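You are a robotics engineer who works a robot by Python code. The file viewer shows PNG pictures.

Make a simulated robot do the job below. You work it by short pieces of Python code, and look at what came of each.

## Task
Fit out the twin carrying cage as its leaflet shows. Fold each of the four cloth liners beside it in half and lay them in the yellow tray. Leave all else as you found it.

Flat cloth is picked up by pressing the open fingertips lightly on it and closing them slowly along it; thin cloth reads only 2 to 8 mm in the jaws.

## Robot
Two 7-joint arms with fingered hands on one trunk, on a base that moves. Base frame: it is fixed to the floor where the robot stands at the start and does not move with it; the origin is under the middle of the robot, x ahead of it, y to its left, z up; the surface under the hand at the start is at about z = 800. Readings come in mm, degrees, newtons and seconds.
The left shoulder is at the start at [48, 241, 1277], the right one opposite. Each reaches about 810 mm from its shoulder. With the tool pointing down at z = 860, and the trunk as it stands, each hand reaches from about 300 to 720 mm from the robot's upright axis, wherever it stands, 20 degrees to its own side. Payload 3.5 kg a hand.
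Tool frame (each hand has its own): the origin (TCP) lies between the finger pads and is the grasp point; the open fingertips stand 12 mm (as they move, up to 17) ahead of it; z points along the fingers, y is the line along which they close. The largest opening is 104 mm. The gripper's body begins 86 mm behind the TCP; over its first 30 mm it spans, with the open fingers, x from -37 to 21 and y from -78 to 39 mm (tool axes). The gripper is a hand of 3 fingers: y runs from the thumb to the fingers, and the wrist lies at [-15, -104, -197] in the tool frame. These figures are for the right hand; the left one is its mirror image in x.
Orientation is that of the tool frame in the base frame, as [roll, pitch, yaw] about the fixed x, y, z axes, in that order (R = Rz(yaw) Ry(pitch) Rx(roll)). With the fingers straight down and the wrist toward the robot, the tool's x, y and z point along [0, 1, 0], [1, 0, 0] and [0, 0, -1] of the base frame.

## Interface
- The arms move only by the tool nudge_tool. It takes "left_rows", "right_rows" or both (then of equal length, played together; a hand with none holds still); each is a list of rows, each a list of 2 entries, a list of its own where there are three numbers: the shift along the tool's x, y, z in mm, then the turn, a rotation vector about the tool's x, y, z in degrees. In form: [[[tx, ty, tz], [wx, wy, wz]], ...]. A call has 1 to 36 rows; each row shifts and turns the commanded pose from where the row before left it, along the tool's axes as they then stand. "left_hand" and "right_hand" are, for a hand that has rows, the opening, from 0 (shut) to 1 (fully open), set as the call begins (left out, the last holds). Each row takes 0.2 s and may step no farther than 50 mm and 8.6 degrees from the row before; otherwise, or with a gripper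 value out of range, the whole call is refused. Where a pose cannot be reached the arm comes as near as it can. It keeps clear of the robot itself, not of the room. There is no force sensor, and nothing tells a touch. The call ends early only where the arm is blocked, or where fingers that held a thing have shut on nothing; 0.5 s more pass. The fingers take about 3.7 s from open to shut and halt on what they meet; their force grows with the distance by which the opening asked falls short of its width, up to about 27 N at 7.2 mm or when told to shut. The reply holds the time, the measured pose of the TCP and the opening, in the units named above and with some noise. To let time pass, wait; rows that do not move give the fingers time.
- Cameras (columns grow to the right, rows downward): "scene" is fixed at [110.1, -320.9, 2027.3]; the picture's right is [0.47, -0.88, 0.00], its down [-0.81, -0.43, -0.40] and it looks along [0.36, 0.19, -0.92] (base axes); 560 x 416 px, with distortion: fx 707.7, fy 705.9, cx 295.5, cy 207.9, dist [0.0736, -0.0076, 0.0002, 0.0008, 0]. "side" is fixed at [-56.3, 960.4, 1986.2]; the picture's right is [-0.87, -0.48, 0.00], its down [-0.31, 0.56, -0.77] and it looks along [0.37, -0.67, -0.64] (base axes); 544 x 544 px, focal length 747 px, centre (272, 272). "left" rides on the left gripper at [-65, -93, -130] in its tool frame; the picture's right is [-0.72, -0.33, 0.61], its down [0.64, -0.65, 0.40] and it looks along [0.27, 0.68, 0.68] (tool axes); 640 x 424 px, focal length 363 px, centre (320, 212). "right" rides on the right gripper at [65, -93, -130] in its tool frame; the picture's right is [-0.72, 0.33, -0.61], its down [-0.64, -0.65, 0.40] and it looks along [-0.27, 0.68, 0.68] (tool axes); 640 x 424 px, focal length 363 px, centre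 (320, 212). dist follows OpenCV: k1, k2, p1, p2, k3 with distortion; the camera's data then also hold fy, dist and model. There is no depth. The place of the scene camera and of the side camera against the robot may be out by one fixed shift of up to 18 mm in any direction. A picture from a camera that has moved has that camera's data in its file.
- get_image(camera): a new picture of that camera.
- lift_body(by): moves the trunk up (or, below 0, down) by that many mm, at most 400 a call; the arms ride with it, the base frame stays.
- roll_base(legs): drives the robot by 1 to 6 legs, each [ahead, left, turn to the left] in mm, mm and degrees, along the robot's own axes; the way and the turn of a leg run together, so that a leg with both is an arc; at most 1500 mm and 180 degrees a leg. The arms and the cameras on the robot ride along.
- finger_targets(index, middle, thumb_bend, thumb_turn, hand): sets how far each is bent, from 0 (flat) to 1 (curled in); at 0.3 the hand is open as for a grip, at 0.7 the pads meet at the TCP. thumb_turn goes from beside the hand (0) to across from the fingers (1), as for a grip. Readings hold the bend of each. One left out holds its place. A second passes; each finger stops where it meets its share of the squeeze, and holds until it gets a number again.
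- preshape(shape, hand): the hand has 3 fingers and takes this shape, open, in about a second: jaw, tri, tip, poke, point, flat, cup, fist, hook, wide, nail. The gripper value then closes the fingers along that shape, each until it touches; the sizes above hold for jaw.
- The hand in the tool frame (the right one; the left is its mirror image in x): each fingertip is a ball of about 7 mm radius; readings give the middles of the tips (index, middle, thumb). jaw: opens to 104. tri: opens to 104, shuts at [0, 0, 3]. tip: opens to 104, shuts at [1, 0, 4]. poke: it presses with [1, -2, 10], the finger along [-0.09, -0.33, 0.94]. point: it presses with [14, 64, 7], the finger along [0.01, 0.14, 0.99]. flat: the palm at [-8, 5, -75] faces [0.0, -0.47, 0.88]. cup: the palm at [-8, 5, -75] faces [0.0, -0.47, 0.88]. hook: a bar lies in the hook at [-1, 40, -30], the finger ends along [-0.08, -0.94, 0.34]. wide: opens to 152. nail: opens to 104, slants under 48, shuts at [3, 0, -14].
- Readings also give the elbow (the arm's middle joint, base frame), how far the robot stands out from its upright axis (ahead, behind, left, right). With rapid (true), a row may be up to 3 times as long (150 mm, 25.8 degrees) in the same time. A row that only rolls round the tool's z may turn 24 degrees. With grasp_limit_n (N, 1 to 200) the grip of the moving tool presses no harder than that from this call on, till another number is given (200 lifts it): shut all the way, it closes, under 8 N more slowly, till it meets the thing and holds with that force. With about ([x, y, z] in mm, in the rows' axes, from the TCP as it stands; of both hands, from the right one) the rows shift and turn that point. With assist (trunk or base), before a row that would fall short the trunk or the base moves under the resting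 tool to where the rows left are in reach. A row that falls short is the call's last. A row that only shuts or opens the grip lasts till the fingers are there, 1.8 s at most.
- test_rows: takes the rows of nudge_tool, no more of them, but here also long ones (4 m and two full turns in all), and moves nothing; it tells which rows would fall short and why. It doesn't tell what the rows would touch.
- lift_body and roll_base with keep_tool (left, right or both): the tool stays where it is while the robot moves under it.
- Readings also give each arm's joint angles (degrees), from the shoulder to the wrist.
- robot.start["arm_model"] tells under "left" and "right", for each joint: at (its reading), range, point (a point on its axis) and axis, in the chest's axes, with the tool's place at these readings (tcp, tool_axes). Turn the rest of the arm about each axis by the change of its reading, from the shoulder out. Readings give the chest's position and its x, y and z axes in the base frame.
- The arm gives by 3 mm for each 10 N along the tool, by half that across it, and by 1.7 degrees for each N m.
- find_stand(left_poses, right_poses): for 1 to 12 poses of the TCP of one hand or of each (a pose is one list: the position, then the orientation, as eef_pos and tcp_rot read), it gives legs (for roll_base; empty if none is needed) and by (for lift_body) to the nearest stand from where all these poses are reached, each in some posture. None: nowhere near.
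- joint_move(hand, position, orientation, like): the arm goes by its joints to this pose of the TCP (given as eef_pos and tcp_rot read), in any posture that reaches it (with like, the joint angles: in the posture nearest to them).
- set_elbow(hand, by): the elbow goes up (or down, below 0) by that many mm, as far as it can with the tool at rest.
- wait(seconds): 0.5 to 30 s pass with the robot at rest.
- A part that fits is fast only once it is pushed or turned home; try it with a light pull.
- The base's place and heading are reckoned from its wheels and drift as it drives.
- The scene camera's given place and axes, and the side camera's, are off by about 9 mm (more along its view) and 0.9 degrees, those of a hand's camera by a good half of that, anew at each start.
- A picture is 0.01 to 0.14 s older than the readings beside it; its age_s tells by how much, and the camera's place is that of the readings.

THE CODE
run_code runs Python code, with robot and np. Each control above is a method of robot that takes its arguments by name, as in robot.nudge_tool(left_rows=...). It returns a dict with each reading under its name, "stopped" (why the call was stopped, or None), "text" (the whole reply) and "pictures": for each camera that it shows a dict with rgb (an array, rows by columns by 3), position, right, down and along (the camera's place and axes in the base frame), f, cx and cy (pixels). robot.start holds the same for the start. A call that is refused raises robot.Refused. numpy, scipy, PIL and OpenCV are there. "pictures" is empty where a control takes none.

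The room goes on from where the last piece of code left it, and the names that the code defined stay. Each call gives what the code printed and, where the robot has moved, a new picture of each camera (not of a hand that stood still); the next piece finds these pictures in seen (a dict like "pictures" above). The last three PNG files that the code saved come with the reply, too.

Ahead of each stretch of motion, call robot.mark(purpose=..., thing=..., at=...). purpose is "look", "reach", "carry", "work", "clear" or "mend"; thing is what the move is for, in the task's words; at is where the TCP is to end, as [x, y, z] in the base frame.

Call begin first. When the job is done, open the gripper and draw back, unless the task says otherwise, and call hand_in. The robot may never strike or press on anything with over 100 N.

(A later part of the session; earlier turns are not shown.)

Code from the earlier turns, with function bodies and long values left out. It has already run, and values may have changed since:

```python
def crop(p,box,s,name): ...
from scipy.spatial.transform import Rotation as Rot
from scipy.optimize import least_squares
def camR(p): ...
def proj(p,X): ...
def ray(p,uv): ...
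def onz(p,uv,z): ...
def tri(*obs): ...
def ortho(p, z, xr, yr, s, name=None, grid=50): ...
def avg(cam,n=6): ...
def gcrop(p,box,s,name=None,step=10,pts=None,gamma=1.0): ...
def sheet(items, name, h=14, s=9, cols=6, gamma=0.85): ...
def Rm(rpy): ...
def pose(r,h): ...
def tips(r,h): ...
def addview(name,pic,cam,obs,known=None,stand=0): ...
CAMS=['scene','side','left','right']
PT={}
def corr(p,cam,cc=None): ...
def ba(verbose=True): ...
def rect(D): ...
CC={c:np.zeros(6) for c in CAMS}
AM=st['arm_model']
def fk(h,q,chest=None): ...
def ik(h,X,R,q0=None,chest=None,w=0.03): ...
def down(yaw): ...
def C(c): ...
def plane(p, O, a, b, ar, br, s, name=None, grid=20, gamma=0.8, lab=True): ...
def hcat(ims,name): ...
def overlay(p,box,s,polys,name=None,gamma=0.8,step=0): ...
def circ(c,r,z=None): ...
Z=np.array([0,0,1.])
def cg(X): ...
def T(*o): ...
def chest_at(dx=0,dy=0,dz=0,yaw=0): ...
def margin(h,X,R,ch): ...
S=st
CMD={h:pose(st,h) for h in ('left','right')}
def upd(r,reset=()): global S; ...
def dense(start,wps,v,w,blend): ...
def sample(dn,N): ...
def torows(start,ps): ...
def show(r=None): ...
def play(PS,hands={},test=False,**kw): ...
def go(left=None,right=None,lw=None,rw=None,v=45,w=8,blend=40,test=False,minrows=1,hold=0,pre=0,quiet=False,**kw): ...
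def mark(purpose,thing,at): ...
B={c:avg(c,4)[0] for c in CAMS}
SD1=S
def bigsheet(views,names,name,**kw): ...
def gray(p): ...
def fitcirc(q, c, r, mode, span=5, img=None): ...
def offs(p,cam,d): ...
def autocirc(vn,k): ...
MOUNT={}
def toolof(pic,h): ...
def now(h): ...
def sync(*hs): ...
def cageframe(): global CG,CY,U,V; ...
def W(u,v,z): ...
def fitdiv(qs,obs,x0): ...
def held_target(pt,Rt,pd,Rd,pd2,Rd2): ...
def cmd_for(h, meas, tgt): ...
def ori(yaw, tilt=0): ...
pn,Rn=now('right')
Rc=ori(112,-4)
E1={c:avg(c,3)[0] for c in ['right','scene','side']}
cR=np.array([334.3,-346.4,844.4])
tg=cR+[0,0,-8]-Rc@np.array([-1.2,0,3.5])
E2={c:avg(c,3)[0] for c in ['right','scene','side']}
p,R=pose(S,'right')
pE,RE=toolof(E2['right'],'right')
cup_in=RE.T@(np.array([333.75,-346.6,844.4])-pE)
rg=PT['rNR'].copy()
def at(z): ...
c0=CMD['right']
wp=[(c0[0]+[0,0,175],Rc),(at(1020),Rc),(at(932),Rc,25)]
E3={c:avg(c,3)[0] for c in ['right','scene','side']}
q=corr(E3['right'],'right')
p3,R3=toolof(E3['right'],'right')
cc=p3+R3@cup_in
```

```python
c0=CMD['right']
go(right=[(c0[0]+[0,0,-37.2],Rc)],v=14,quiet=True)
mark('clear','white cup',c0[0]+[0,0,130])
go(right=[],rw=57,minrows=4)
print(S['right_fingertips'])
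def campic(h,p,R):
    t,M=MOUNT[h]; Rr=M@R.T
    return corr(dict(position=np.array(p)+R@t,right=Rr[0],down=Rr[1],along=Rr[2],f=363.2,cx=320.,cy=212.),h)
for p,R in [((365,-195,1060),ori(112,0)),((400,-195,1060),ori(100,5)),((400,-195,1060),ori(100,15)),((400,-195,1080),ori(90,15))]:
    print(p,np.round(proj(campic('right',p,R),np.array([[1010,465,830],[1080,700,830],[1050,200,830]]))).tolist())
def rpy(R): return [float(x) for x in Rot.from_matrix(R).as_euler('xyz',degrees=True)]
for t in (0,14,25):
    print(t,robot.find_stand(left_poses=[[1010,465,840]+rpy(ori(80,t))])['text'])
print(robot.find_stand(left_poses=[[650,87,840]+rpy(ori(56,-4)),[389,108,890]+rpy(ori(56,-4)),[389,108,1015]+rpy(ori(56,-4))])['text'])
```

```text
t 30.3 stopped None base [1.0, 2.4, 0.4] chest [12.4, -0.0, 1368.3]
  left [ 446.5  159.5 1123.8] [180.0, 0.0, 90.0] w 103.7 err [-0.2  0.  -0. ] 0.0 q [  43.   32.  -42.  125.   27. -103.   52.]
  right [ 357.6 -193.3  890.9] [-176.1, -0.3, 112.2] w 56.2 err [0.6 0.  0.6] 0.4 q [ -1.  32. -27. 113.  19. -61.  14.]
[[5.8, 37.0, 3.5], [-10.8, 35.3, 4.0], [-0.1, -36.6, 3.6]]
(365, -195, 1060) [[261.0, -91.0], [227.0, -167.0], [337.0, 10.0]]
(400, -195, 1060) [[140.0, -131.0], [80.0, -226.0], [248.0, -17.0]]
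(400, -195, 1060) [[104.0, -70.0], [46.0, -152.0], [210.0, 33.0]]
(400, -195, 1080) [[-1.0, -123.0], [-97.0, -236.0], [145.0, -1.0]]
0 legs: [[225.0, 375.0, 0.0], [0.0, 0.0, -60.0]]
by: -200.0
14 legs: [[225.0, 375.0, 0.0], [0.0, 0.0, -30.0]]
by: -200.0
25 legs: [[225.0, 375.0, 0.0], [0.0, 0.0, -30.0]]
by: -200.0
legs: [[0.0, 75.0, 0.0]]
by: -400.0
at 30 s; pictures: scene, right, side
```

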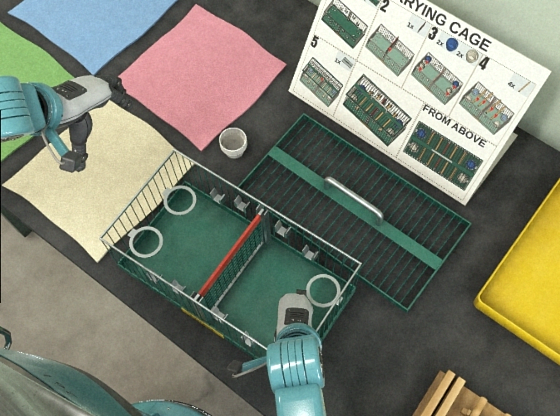

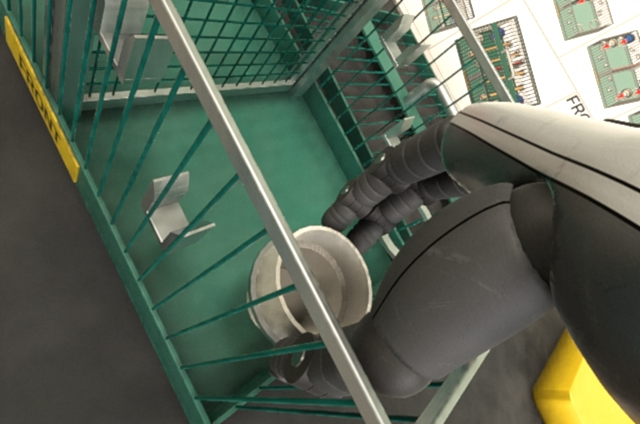

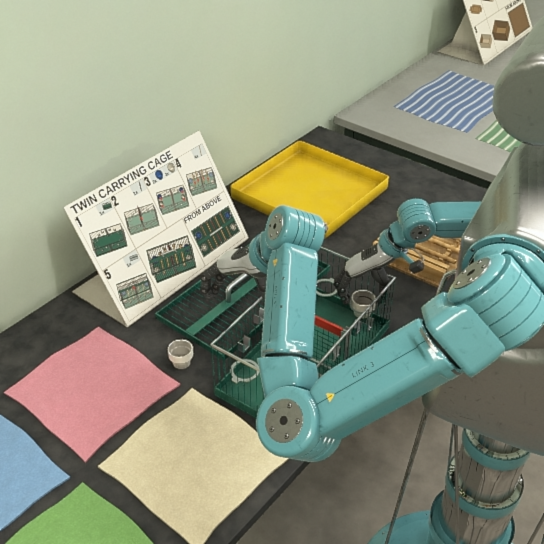

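```python
c0=CMD['right']
mark('clear','white cup',(420,-230,1110))
go(right=[(c0[0]+[0,0,100],Rc,35),((420,-230,1110),ori(100,8))],blend=25)
for dz in (0,20,40):
    ch=chest_at(0,0,dz)
    for X,R in [((650,87,840),ori(56,-4)),((650,87,840),ori(60,0)),((389,108,1010),ori(56,-4)),((389,108,890),ori(56,-4))]:
        rg_=np.array(AM['left']['range']); q,e=ik('left',np.array(X,float),R,chest=ch,w=0.02); print(dz,X,np.round(q),round(e,1))
```

```text
t 32.3 stopped None base [1.0, 2.4, 0.4] chest [12.4, -0.0, 1368.3]
  left [ 446.5  159.5 1123.7] [180.0, 0.0, 90.0] w 103.7 err [-0.2  0.  -0.1] 0.0 q [  43.   32.  -42.  125.   27. -103.   52.]
  right [ 420.  -230.4 1111.1] [171.8, 0.0, 100.1] w 56.2 err [ 0.  -0.4  1.1] 0.2 q [ 15.  36. -13. 136.  28. -89.  26.]
0 (650, 87, 840) [ 66.  -6. -33.  12.  44. -41. -31.] 6.0
0 (650, 87, 840) [ 60.  -1. -40.  25.  44. -41. -19.] 0.2
0 (389, 108, 1010) [ 41.  35. -45. 132.  41. -94.  31.] 0.0
0 (389, 108, 890) [ 31.  38. -54. 121.  28. -73.  29.] 0.0
20 (650, 87, 840) [ 64.  -6. -33.  12.  45. -37. -32.] 12.2
20 (650, 87, 840) [ 63.  -6. -34.  12.  45. -34. -29.] 3.5
20 (389, 108, 1010) [ 39.  36. -46. 131.  39. -90.  31.] 0.0
20 (389, 108, 890) [ 30.  38. -56. 118.  27. -69.  29.] 0.0
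40 (650, 87, 840) [ 62.  -6. -34.  11.  46. -34. -32.] 19.0
40 (650, 87, 840) [ 61.  -6. -34.  12.  46. -30. -30.] 10.7
40 (389, 108, 1010) [ 37.  36. -48. 129.  37. -87.  30.] 0.0
40 (389, 108, 890) [ 29.  37. -57. 115.  25. -66.  29.] 0.0
at 32 s; pictures: scene, right, side
```

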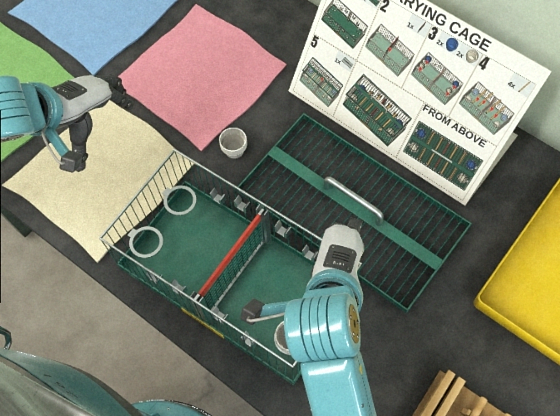

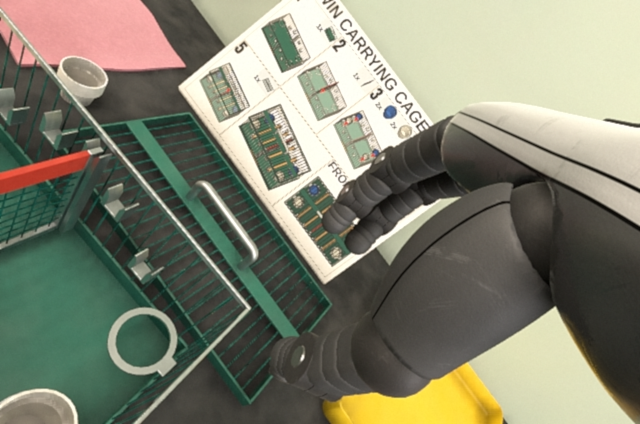

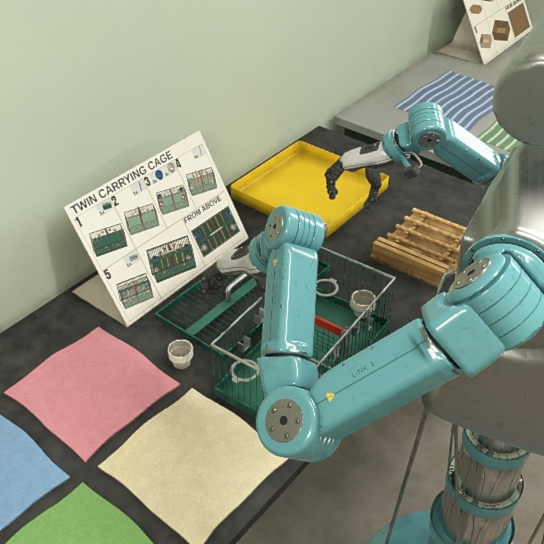

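```python
cL=PT['cupL'].copy()
mark('reach','white cup',[cL[0],cL[1],840])
r=upd(robot.lift_body(by=-105)); sync(); show()
RcL=ori(76,-3)
wp=[((cL[0]-10,cL[1]+2,1000),RcL),((cL[0],cL[1],895),RcL)]
go(left=wp+[((cL[0],cL[1],840),RcL)],test=True)
```

```text
t 34.2 stopped None base [0.9, 2.4, 0.4] chest [30.5, 0.1, 1263.6]
  left [ 446.1  159.6 1019.8] [179.9, 0.0, 90.0] w 103.7 err [-0.1 -0.1 -0. ] 0.1 q [  37.   24.  -32.  129.   19. -110.   43.]
  right [ 419.5 -230.1 1006.6] [172.0, -0.4, 100.1] w 56.2 err [-0.2  0.1  0.2] 0.1 q [ 15.  39. -12. 139.  28. -89.  29.]
10 rows: every row is in reach
left fingertips at the last pose, as now bent (base frame): [[705.0, 68.0, 832.0], [710.0, 84.0, 831.0], [593.0, 102.0, 840.0]]
at 34 s; pictures: scene, right, left, side
```

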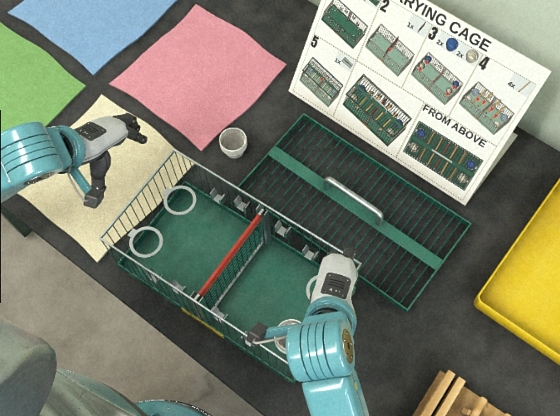

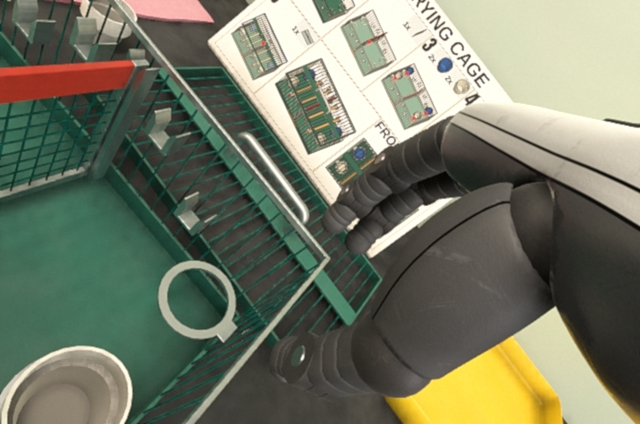

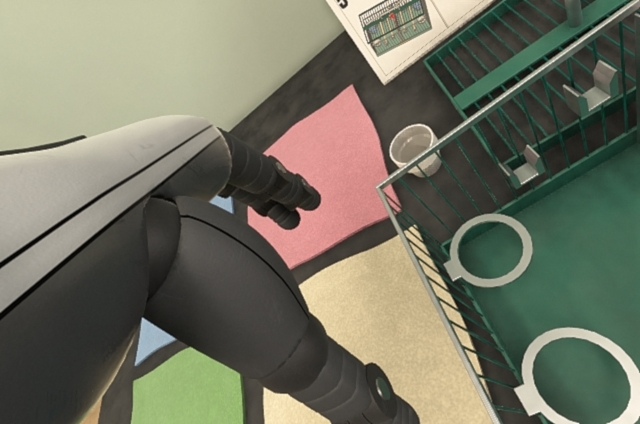

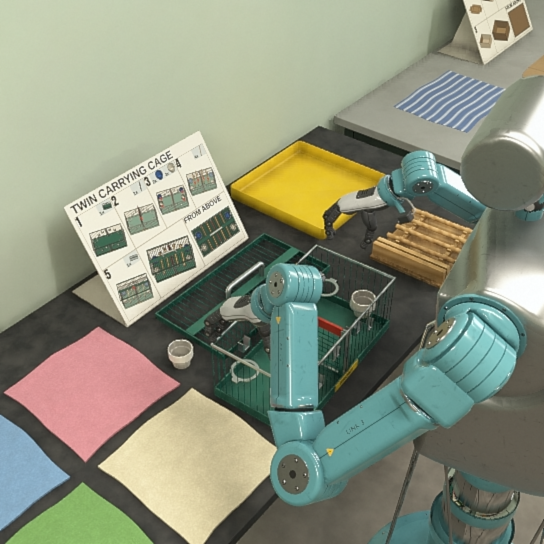

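```python
RcL=ori(96,-3)
wp=[((cL[0]-10,cL[1]+2,1010),RcL),((cL[0],cL[1],900),RcL)]
go(left=wp+[((cL[0],cL[1],840),RcL)],test=True)
go(left=wp,lw=76,blend=70)
F1={c:avg(c,3)[0] for c in ['left','scene','side']}; SF1=S
q=corr(F1['left'],'left'); print(fitcirc(q,cL,25,'ridge',6),cL,S['left_fingertips'])
```

```text
11 rows: every row is in reach
left fingertips at the last pose, as now bent (base frame): [[708.0, 88.0, 832.0], [707.0, 105.0, 831.0], [592.0, 81.0, 840.0]]
t 36.4 stopped None base [1.0, 2.4, 0.4] chest [30.9, -0.0, 1263.7]
  left [649.3  87.4 898.3] [-176.7, 0.1, 96.1] w 76.0 err [-0.8  0.3 -1.7] 0.3 q [ 59.   0. -43.  50.  12. -68.  40.]
  right [ 419.8 -230.1 1005.7] [172.0, -0.4, 100.1] w 56.2 err [ 0.1  0.1 -0.7] 0.1 q [ 15.  39. -13. 139.  28. -89.  29.]
(array([651.32479831,  86.47981717, 844.50765657]), 25.3433781363095, 72) [650.08022641  87.09539863 844.50765657] [[-6.6, 45.0, 4.3], [12.1, 44.9, 4.7], [-0.6, -45.9, 3.4]]
at 36 s; pictures: scene, left, side
```

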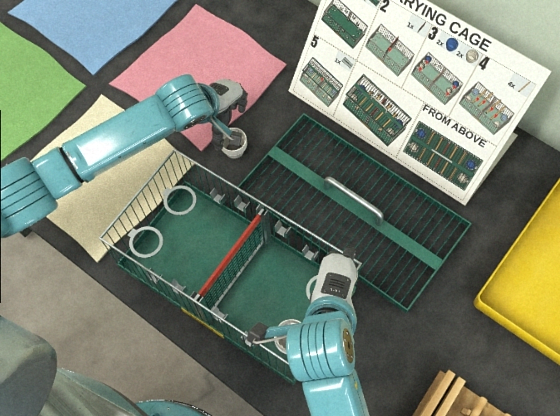

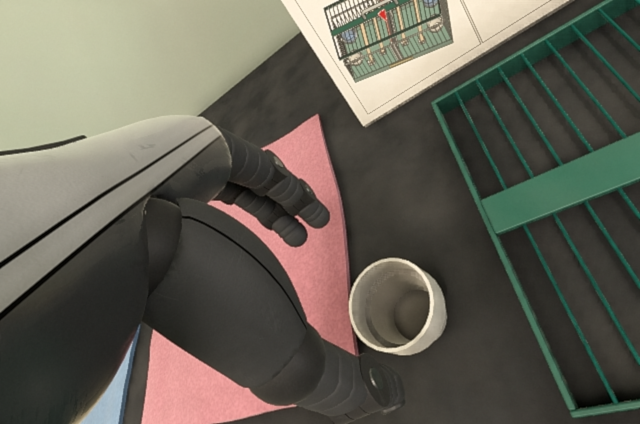

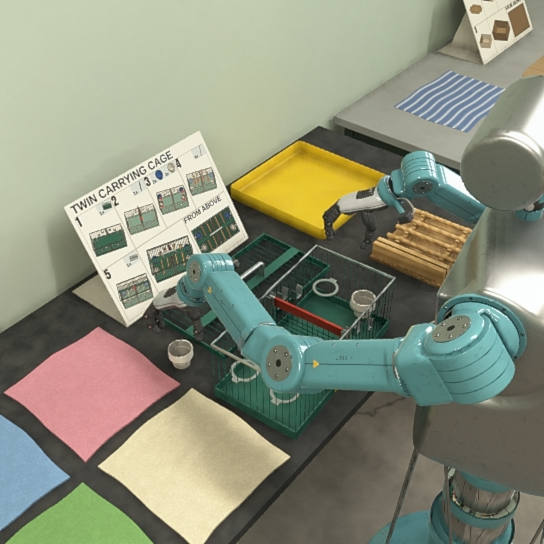

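```python
addview('Fl',F1['left'],'left',{})
autocirc('Fl','cupL')
ba(False); print(CC['left'],PT['cupL'],PT['rNL']); cageframe()
q=corr(F1['left'],'left'); cL,_,_=fitcirc(q,PT['cupL'],25,'ridge',6); print(cL)
sync('left')
tg=cL+[0,0,-8]-RcL@np.array([1.2,-0.7,3.8])
go(left=[(tg,RcL)],v=30,lw=68,quiet=True)
go(left=[],lw=0,grasp_limit_n=9,minrows=2)
print(S['left_fingertips'])
F2={c:avg(c,3)[0] for c in ['left']}; SF2=S
q=corr(F2['left'],'left'); cL2=fitcirc(q,cL,25,'ridge',6); print(cL2)
overlay(q,(220,170,440,400),4,[circ(cL2[0],25),circ(cL2[0],26,cL[2]-18),circ(cL2[0],19,cL[2]-41)],'a.png')
```

```text
Fl cupL [ 1.2 -0.6] 25.3 72
[-4.34013193 -1.86773897  3.46115097 -0.17433735 -0.09498689 -0.36366224] [651.45112905  87.01775058 843.90951502] [389.32624693 108.80980607 875.64908734]
cage [420.6 -48.2   0. ] -6.08
[651.67817517  86.92425993 843.90951502]
t 39.7 stopped None base [1.0, 2.4, 0.4] chest [30.9, -0.0, 1263.5]
  left [652.9  85.7 840.1] [-177.1, -0.1, 96.1] w 41.8 err [ 0.2 -0.1  0.4] 0.2 q [ 61.  -3. -51.  33.  16. -54.  44.]
  right [ 419.9 -230.1 1005.6] [172.0, -0.4, 100.1] w 56.2 err [ 0.2  0.1 -0.8] 0.1 q [ 15.  39. -13. 139.  28. -89.  29.]
[[-6.3, 25.4, 4.2], [10.8, 26.4, 3.3], [0.2, -33.9, 2.7]]
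(array([649.57938979,  86.90201711, 843.90951502]), 25.210658728216277, 45)
at 40 s; pictures: scene, left, side, a.png
```

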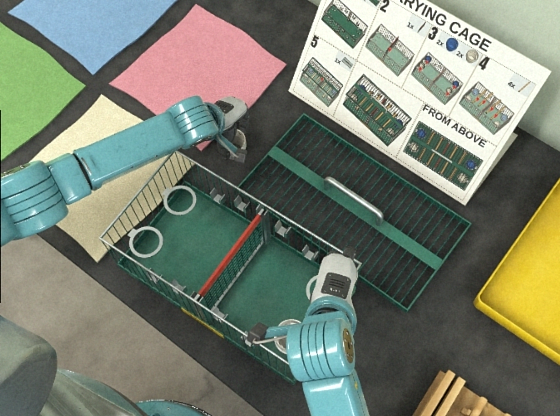

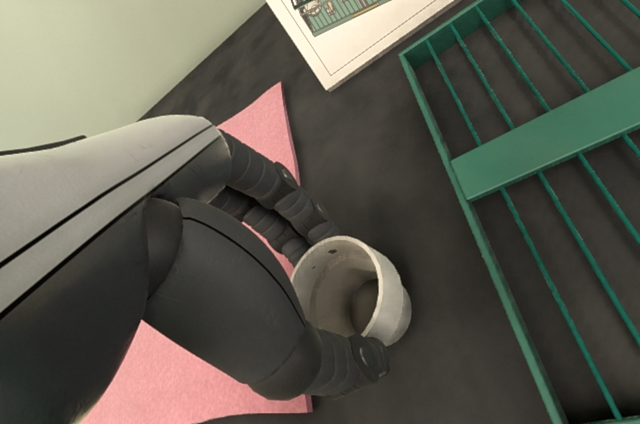

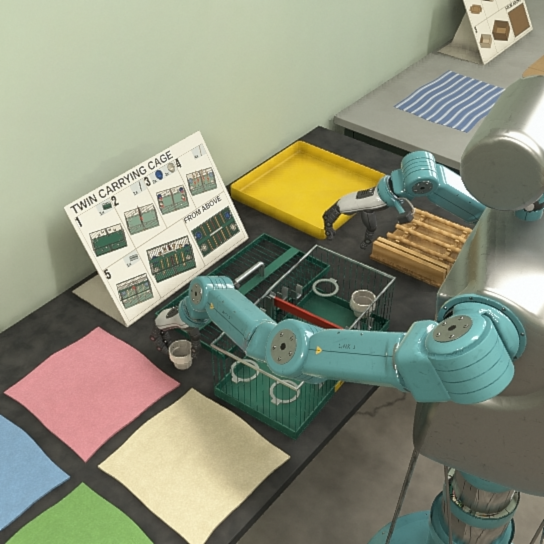

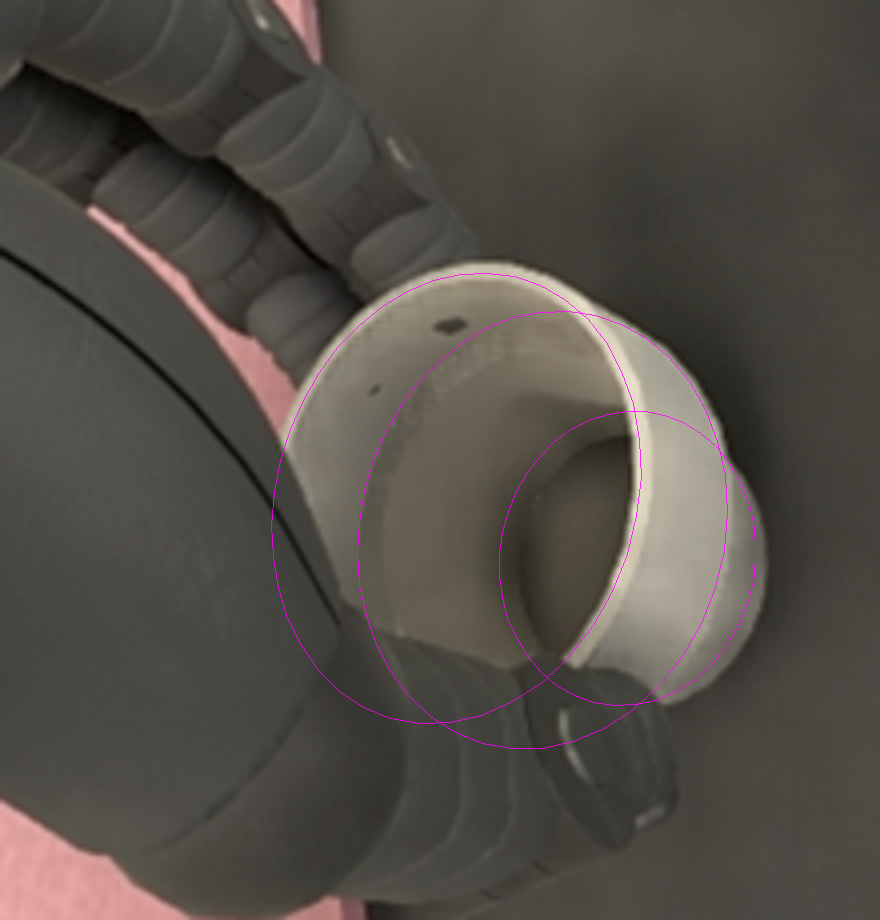

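```python
pE,RE=toolof(F2['left'],'left'); cup_in=RE.T@(cL2[0]-pE); print(cup_in)
rg=PT['rNL'].copy(); Rc=ori(56,-3)
def at(z,R=None): return np.r_[rg[:2],z]-(Rc if R is None else R)@cup_in
mark('carry','white cup',at(896))
c0=CMD['left']
wp=[(c0[0]+[0,0,178],RcL),(at(1020),Rc),(at(932),Rc,25)]
r=go(left=wp,test=True,blend=[50,25])
if 'every row' in r['text']:
    go(left=wp,blend=[50,25])
    F3={c:avg(c,3)[0] for c in ['left']}; SF3=S
    q=corr(F3['left'],'left'); p3,R3=toolof(F3['left'],'left'); cc=p3+R3@cup_in; print('cup expected',cc,'ring',rg)
    print('cup',fitcirc(q,cc,25,'ridge',5),'ring',fitcirc(q,rg,29,'down'),fitcirc(q,rg,23,'up'))
    overlay(q,(220,170,470,424),5,[circ(cc,25),circ(cc,26,cc[2]-18),circ(cc,19,cc[2]-41),circ(rg,23),circ(rg,29)],'a.png')
```

```text
[ 1.41167313 -3.58739172 -3.63722647]
15 rows: every row is in reach
left fingertips at the last pose, as now bent (base frame): [[410.0, 86.0, 923.0], [420.0, 100.0, 923.0], [364.0, 124.0, 927.0]]
t 43.1 stopped None base [1.0, 2.4, 0.4] chest [31.1, -0.0, 1262.9]
  left [391.8 105.6 928.4] [-177.1, -0.2, 56.2] w 42.8 err [ 0.5 -0.1  0.2] 0.3 q [ 36.  38. -52. 128.  32. -81.  31.]
  right [ 419.9 -230.1 1005.6] [172.0, -0.4, 100.1] w 56.2 err [ 0.2  0.1 -0.8] 0.1 q [ 15.  39. -13. 139.  28. -89.  29.]
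cup expected [389.59339003 107.9158838  932.11418408] ring [389.32624693 108.80980607 875.64908734]
cup (array([389.59840085, 108.24567358, 932.11418408]), 25.59306174603721, 44) ring (array([387.59951142, 107.10071761, 875.64908734]), 27.705699529787818, 37) (array([393.17241519, 105.42738832, 875.64908734]), 23.98141580518712, 31)
at 43 s; pictures: scene, left, side, a.png
```

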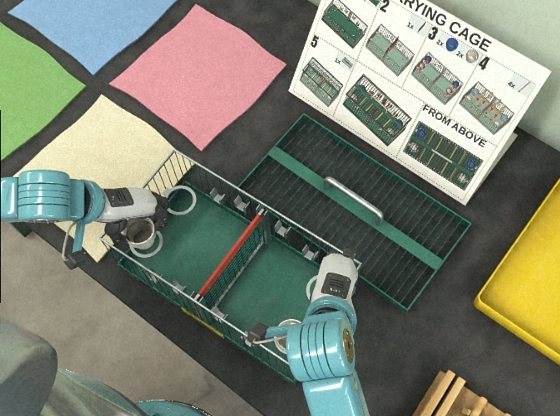

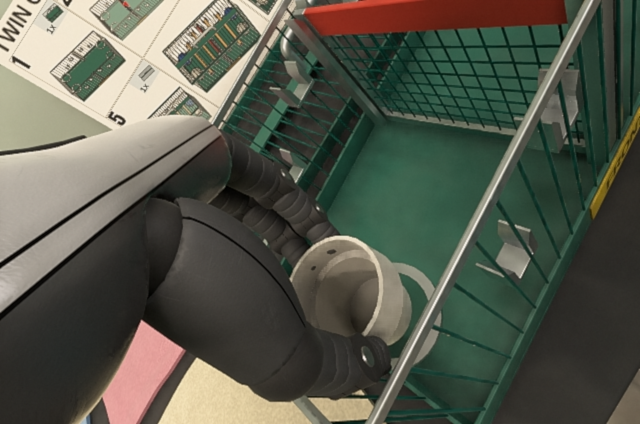

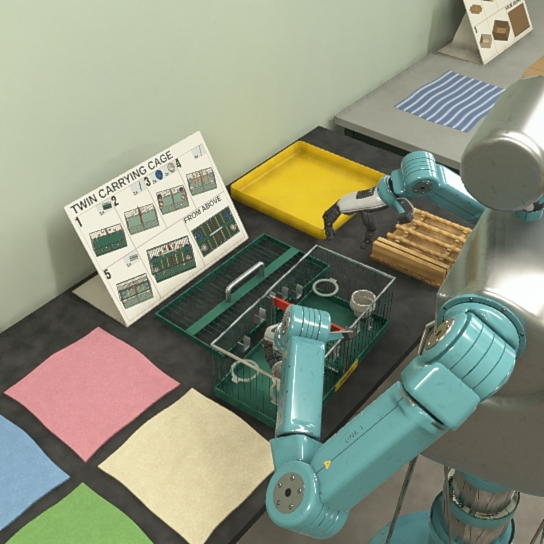

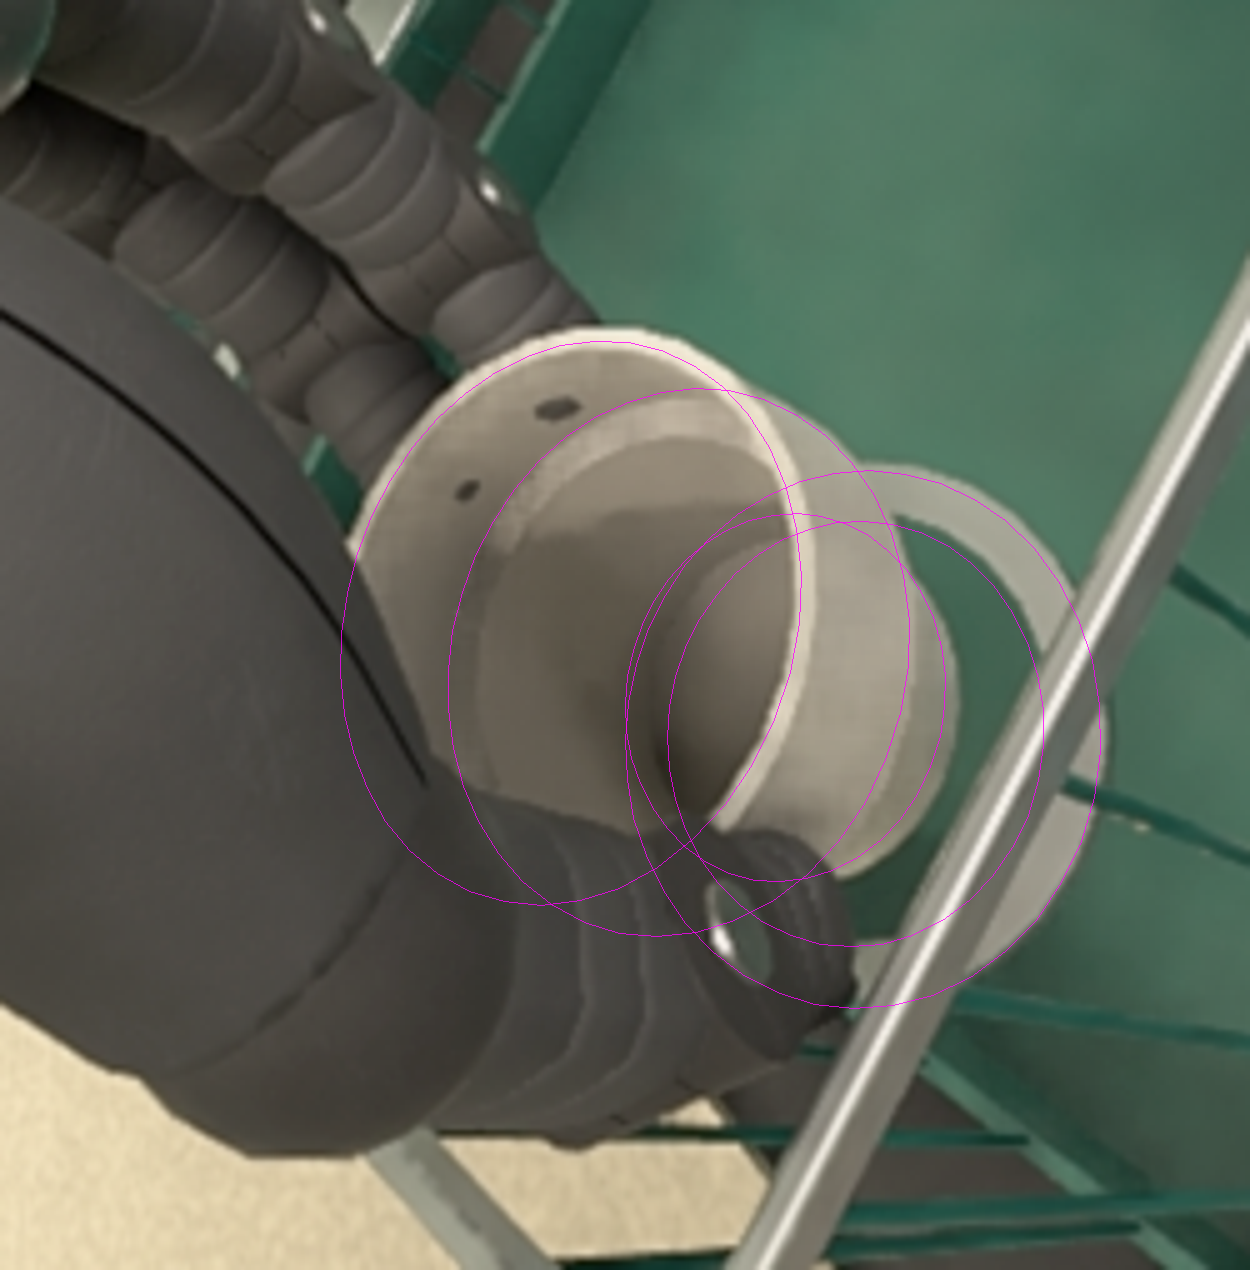

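```python
c0=CMD['left']
go(left=[(c0[0]+[0,0,-37.4],Rc)],v=14,quiet=True)
mark('clear','white cup',(480,150,1050))
go(left=[],lw=58,minrows=4,quiet=True)
print(S['left_fingertips'])
c0=CMD['left']
wp=[(c0[0]+[0,0,105],Rc,35),((500,170,1060),ori(96,14))]
print(np.round(proj(campic('left',*wp[-1]),np.array([[1010,465,830],[1080,700,830],[1050,200,830]]))).tolist())
go(left=wp,blend=25)
G1={c:avg(c,3)[0] for c in CAMS}; SG1=S
q=corr(G1['side'],'side')
for uv in [(415,447),(440,290),(520,487)]:
    d=ray(q,uv); print(uv,[np.round(q['position']+d*(y-q['position'][1])/d[1]) for y in (0,100,150)])
gcrop(G1['side'],(340,60,544,544),2.6,'a.png',step=20)
```

```text
[[-6.0, 34.8, 3.9], [11.5, 36.1, 4.4], [0.3, -37.3, 2.9]]
[[274.0, 222.0], [211.0, 257.0], [366.0, 135.0]]
t 48.6 stopped None base [1.0, 2.4, 0.4] chest [31.2, -0.1, 1262.9]
  left [ 500.9  168.7 1061. ] [166.0, -0.2, 96.1] w 58.0 err [ 0.9 -1.3  1. ] 0.2 q [  48.   32.  -43.  127.   14. -102.   55.]
  right [ 419.9 -230.2 1005.5] [172.0, -0.4, 100.1] w 56.2 err [ 0.2  0.  -0.9] 0.1 q [ 15.  39. -13. 139.  28. -89.  29.]
(415, 447) [array([144.,   0., 728.]), array([123., 100., 860.]), array([112., 150., 925.])]
(440, 290) [array([ 152.,    0., 1152.]), array([ 130.,  100., 1239.]), array([ 118.,  150., 1283.])]
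(520, 487) [array([-68.,   0., 739.]), array([-67., 100., 869.]), array([-67., 150., 934.])]
at 49 s; pictures: scene, left, side, a.png
```

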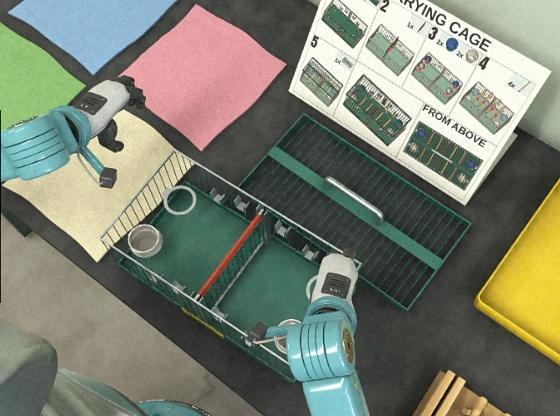

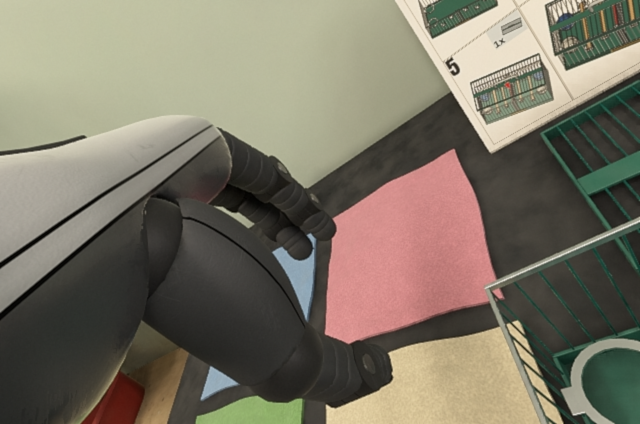

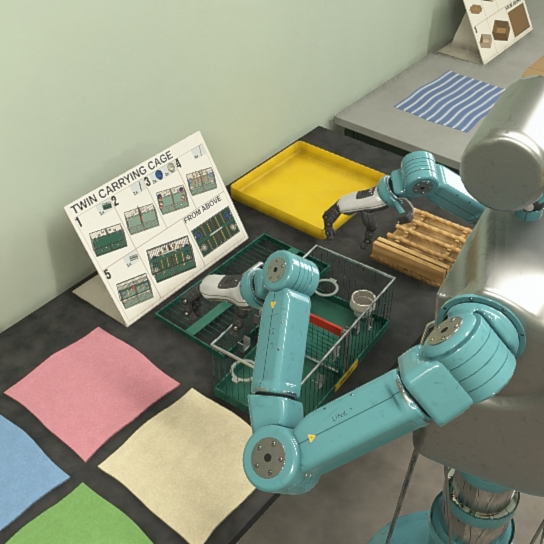

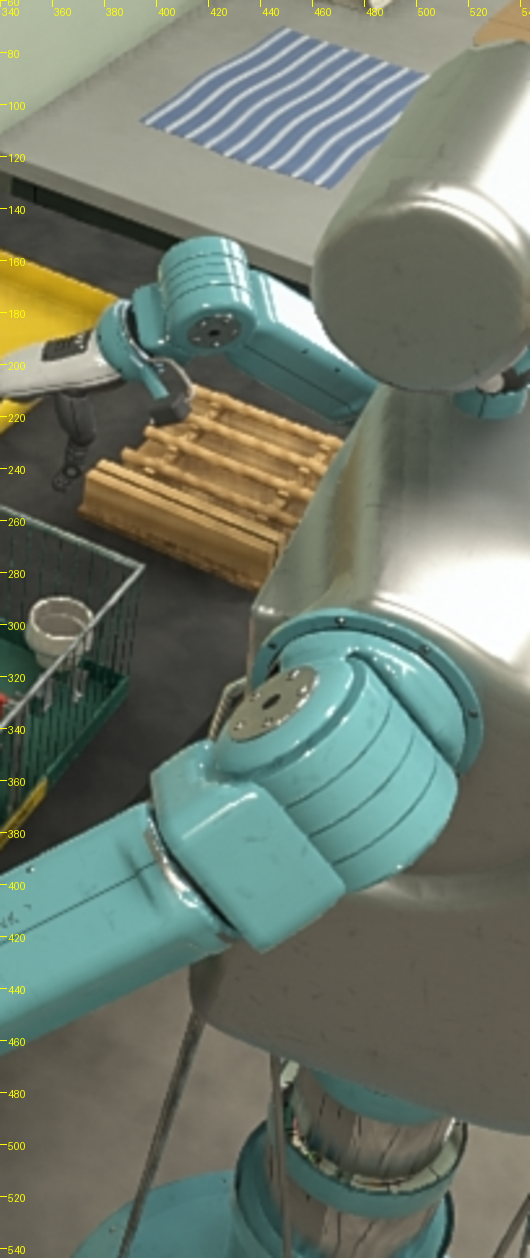

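```python
q=C('scene')
e1=onz(q,(90,276),803); e2=onz(q,(232,390),803); print(e1,e2)
TT=(e1-e2)/np.linalg.norm(e1-e2); NN=np.array([TT[1],-TT[0],0]); EDGE=NN@e1; TY=np.degrees(np.arctan2(NN[1],NN[0])); print(TT,NN,EDGE,TY)
bc=onz(corr(B['left'],'left'),(231.5,205.5),812); print('blue cup',bc,NN@bc-EDGE,TT@bc)
def leg_to(x,y,hd):
    bx,by,bh=S['robot x, y, heading']; th=np.radians(hd-bh); a=np.radians(bh)+th/2
    d=np.array([x-bx,y-by]); k=np.sinc(th/2/np.pi)
    return [float((d[0]*np.cos(a)+d[1]*np.sin(a))/k),float((-d[0]*np.sin(a)+d[1]*np.cos(a))/k),float(hd-bh)]
def chest_for(x,y,hd,ref=None):
    ref=ref or S; bx,by,bh=ref['robot x, y, heading']
    Rz=Rot.from_euler('z',hd-bh,degrees=True).as_matrix()
    return {'chest position':Rz@(np.array(ref['chest position'])-[bx,by,0])+[x,y,0],'chest axes':np.array(ref['chest axes'])@Rz.T}
bp=NN*(EDGE-195)+TT*(TT@bc-158); print(bp,leg_to(bp[0],bp[1],TY-38))
ch=chest_for(bp[0],bp[1],TY-38)
for d in (0,15,30):
    qq,e=ik('left',np.r_[bc[:2],840]+d*NN,ori(90+TY,12),chest=ch,w=0.02); print(d,np.round(qq),round(e,1))
```

```text
[304.23283671 190.48816587 803.        ] [ 245.76023935 -137.65515357  803.        ]
[0.17542887 0.98449211 0.        ] [ 0.98449211 -0.17542887  0.        ] 266.0977039549703 -10.103616466871483
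blue cup [1010.27580889  467.5911602   812.        ] 646.4818704253375 637.5713478102992
[154.12578663 459.66161798   0.        ] [-46.22396046170914, 494.7709082330243, -48.503616466871485]
0 [ 44.  47. -33.  36.  32. -28.  35.] 0.1
15 [ 55.  40. -29.  16.  40. -21.  14.] 0.4
30 [ 57.  38. -28.  12.  40. -18.  11.] 11.8
at 49 s; pictures: none, as the robot has not moved
```

```python
mark('reach','blue cup',[bc[0],bc[1],840])
r=upd(robot.roll_base(legs=[leg_to(bp[0],bp[1],TY-38)])); sync(); show(); print(r['text'][:300])
H1={c:avg(c,3)[0] for c in CAMS}; SH1=S
```

```text
t 51.8 stopped None base [159.8, 463.5, -48.1] chest [179.0, 438.9, 1262.9]
  left [ 618.1  201.9 1060.7] [165.9, -0.3, 48.0] w 58.0 err [ 0.3  0.8 -0.5] 0.1 q [  48.   32.  -43.  127.   14. -102.   55.]
  right [ 266.5   -4.6 1006.1] [171.9, 0.0, 51.9] w 56.2 err [-0.3  0.3  0.3] 0.1 q [ 15.  39. -13. 140.  28. -89.  29.]
time: 51.8
left_eef_pos: [618.1, 201.9, 1060.7]
left_tcp_rot: [165.9, -0.3, 48.0]
left_width: 58.0
left_shape: jaw
left_bend: [0.48, 0.48, 0.47, 1.0]
left_fingertips: [[-6.3, 36.5, 3.9], [11.5, 36.1, 4.4], [0.3, -37.3, 2.9]]
left_joint angles: [47.9, 31.8, -43.0, 127.2, 13.7, -102.1, 55.1]
left_elbo
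at 52 s; pictures: scene, right, left, side
```

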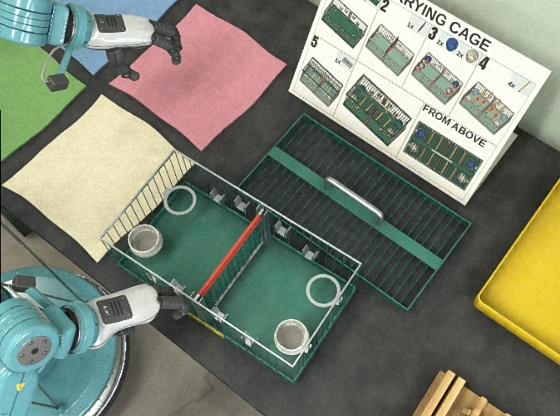

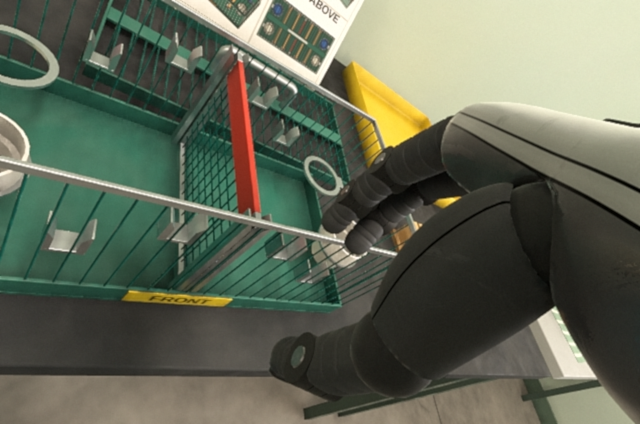

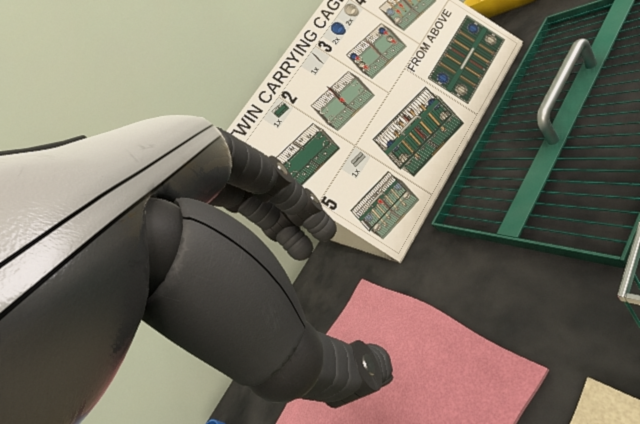

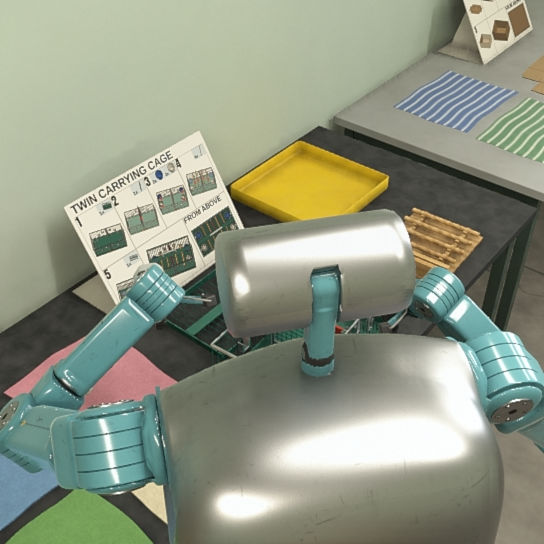

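```python
q=corr(H1['left'],'left')
print(onz(q,(214,421),840))
its=bigsheet({'l':(H1['left'],'left'),'r':(H1['right'],'right')},['pkFR','pkNR','crFR','lfBL','lfBR','ldFL','ldFR','cFL','cFR','cNR'],'a.png')
gcrop(H1['left'],(180,384,260,424),12,'b.png')
gcrop(H1['left'],(240,0,560,280),4,'c.png',step=0,gamma=1.3)
for k in ['rFL','rFR']: print(k,fitcirc(corr(H1['right'],'right'),PT[k],29,'down',8)[0]-PT[k])
```

```text
[1017.26564799  370.34481177  840.        ]
rFL [ 8.0975938  -0.27548601  0.        ]
rFR [0.24474338 4.60345303 0.        ]
at 52 s; pictures: a.png, b.png, c.png
```

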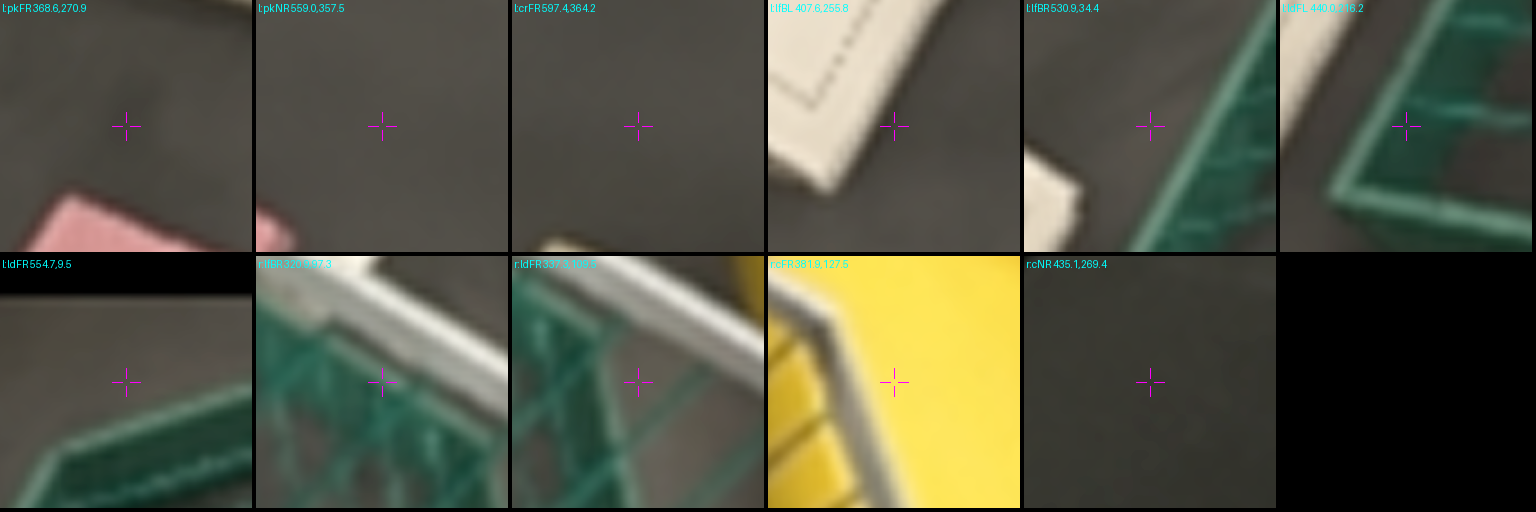

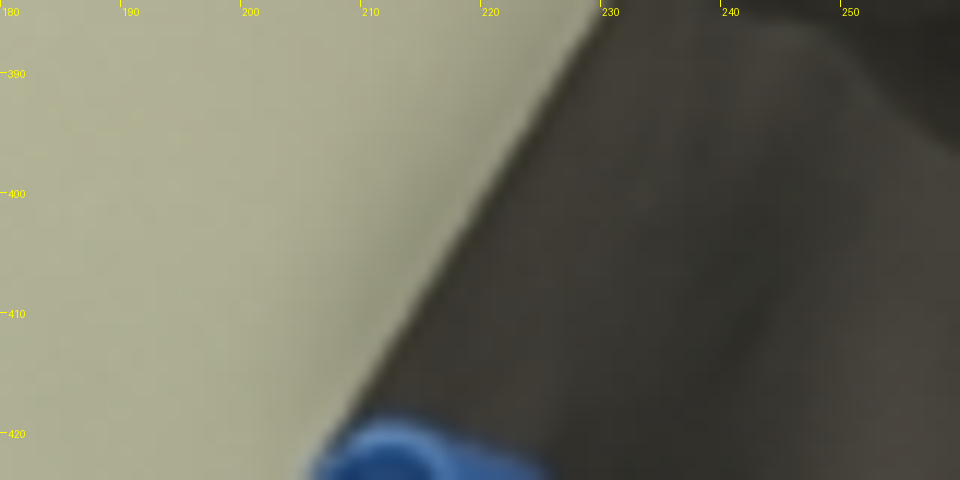

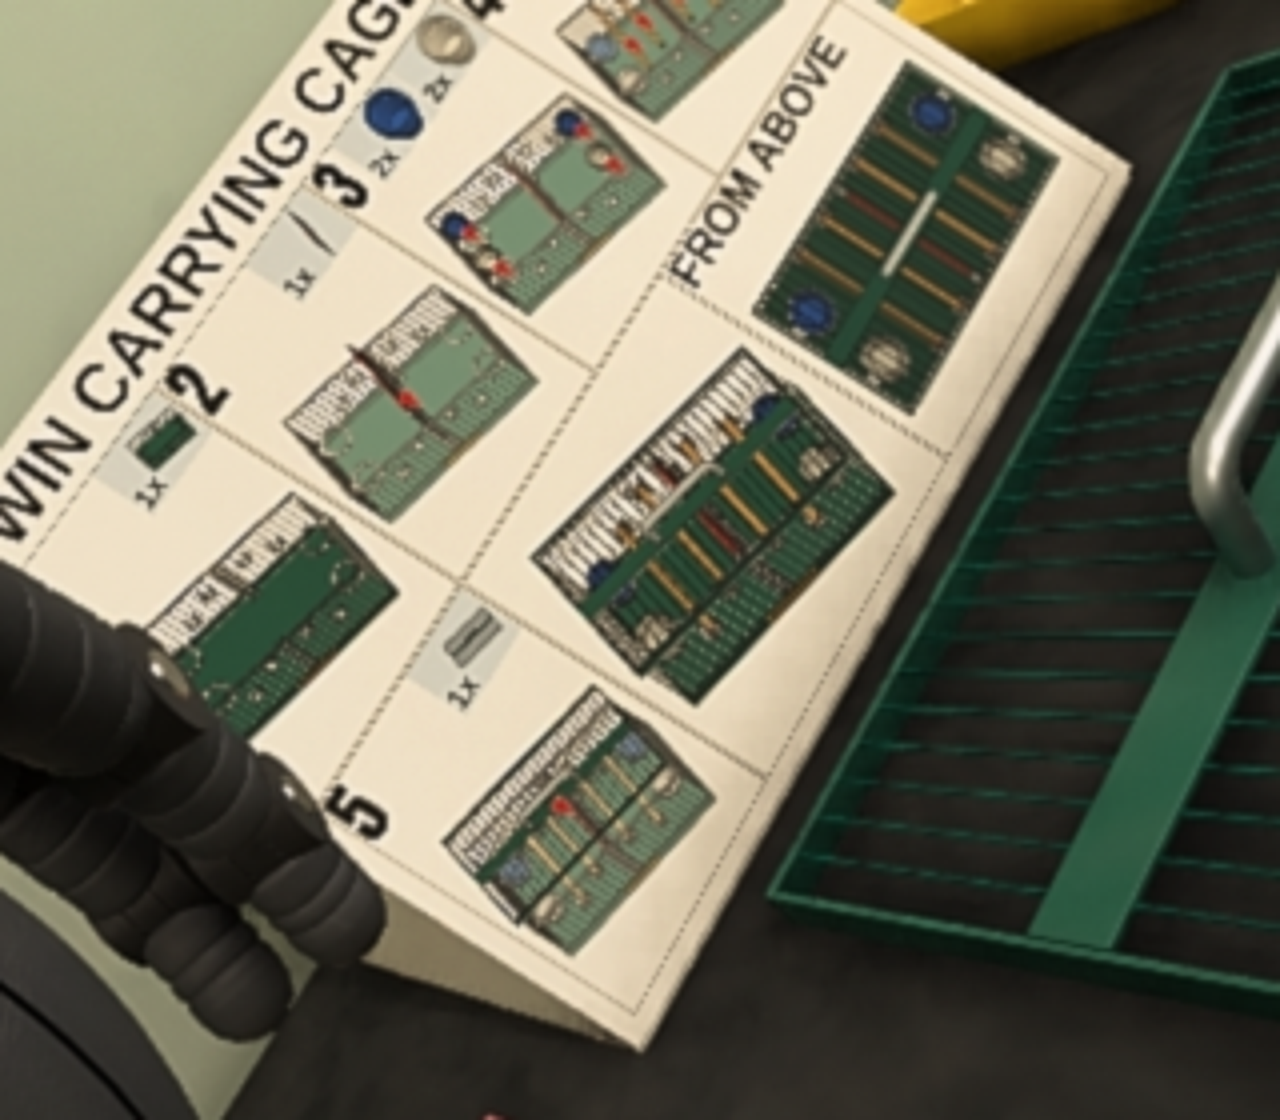

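```python
ODO={0:np.zeros(3)}; STAND=0
def odoT(o):
    return Rot.from_euler('z',o[2],degrees=True).as_matrix(),np.array([o[0],o[1],0])
_corr0=corr
def corr(p,cam,cc=None,odo=None):
    q=_corr0(p,cam,cc)
    if cam in('left','right') and not p.get('world'):
        Rz,t=odoT(ODO[p.get('stand',0)] if odo is None else odo)
        q['position']=Rz@q['position']+t
        for k in('right','down','along'): q[k]=Rz@q[k]
    return q
_avg0=avg
def avg(cam,n=3):
    p,r=_avg0(cam,n); p['stand']=STAND; return p,r
def snap(*cams,n=3): return {c:avg(c,n)[0] for c in (cams or CAMS)}
def pose(r,h):
    Rz,t=odoT(ODO[STAND]); return Rz@np.array(r[h+'_eef_pos'],float)+t,Rz@Rm(r[h+'_tcp_rot'])
def toolof(pic,h):
    t,M=MOUNT[h]; R=Rot.from_matrix(camR(pic).T@M).as_matrix(); p=pic['position']-R@t
    Rz,t=odoT(ODO[pic.get('stand',STAND)]); return Rz@p+t,Rz@R
def campic(h,p,R):
    t,M=MOUNT[h]; Rr=M@R.T
    return corr(dict(position=np.array(p)+R@t,right=Rr[0],down=Rr[1],along=Rr[2],f=363.2,cx=320.,cy=212.,world=True),h)
def basew():
    Rz,t=odoT(ODO[STAND]); b=S['robot x, y, heading']; p=Rz@np.array([b[0],b[1],0])+t; return p[0],p[1],b[2]+ODO[STAND][2]
def leg_to(x,y,hd,frm=None):
    bx,by,bh=frm or basew(); th=np.radians(hd-bh); a=np.radians(bh)+th/2
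    d=np.array([x-bx,y-by]); k=np.sinc(th/2/np.pi)
    return [float((d[0]*np.cos(a)+d[1]*np.sin(a))/k),float((-d[0]*np.sin(a)+d[1]*np.cos(a))/k),float(hd-bh)]
def chestw(): return chest_for(*basew())
def newstand():
    global STAND
    ODO[STAND+1]=ODO[STAND].copy(); STAND+=1
def register(obs):
    # obs: (pic, cam, world point, uv)
    def f(o): return np.concatenate([proj(corr(p,c,odo=o),np.array(X))-uv for p,c,X,uv in obs])
    s=least_squares(f,ODO[STAND],loss='soft_l1'); ODO[STAND]=s.x; print('odo',np.round(s.x,2),'res',np.round(s.fun,1)); sync(); print('base',np.round(basew(),1))
def byoffs(p,cam,d):
    q=corr(p,cam); return [(p,cam,PT[k],proj(q,PT[k])+np.array(o)/9.) for k,o in d.items()]
newstand()
for c in H1: H1[c]['stand']=STAND
register(byoffs(H1['left'],'left',{'pkFR':(-56,64),'pkNR':(-86,115),'crFR':(-88,112),'lfBL':(-63,70),'lfBR':(-68,62),'ldFL':(-71,66),'ldFR':(-68,70)})+byoffs(H1['right'],'right',{'cFR':(-66,-60)}))
q=corr(H1['left'],'left'); print(onz(q,(213,419.5),844))
RcB=ori(88,12)
wp=[((900,400,975),RcB)]
print(np.round(proj(campic('left',*wp[-1]),np.array([[1010,465,844],[1010,380,844],[1080,700,830]]))).tolist())
go(left=wp,test=True)
```

```text
odo [-6.09 -8.23 -0.34] res [ 0.1  0.7  0.  -1.  -0.4  0.   0.5  0.2  0.5  0.4  1.   0.8  0.  -0.1 -0.  -0.4]
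base [156.5 454.3 -48.4]
[1011.25876749  354.08110121  844.        ]
[[346.0, 305.0], [416.0, 248.0], [203.0, 377.0]]
11 rows: every row is in reach
left fingertips at the last pose, as now bent (base frame): [[939.0, 407.0, 978.0], [940.0, 424.0, 978.0], [868.0, 415.0, 964.0]]
at 52 s; pictures: scene, side
```

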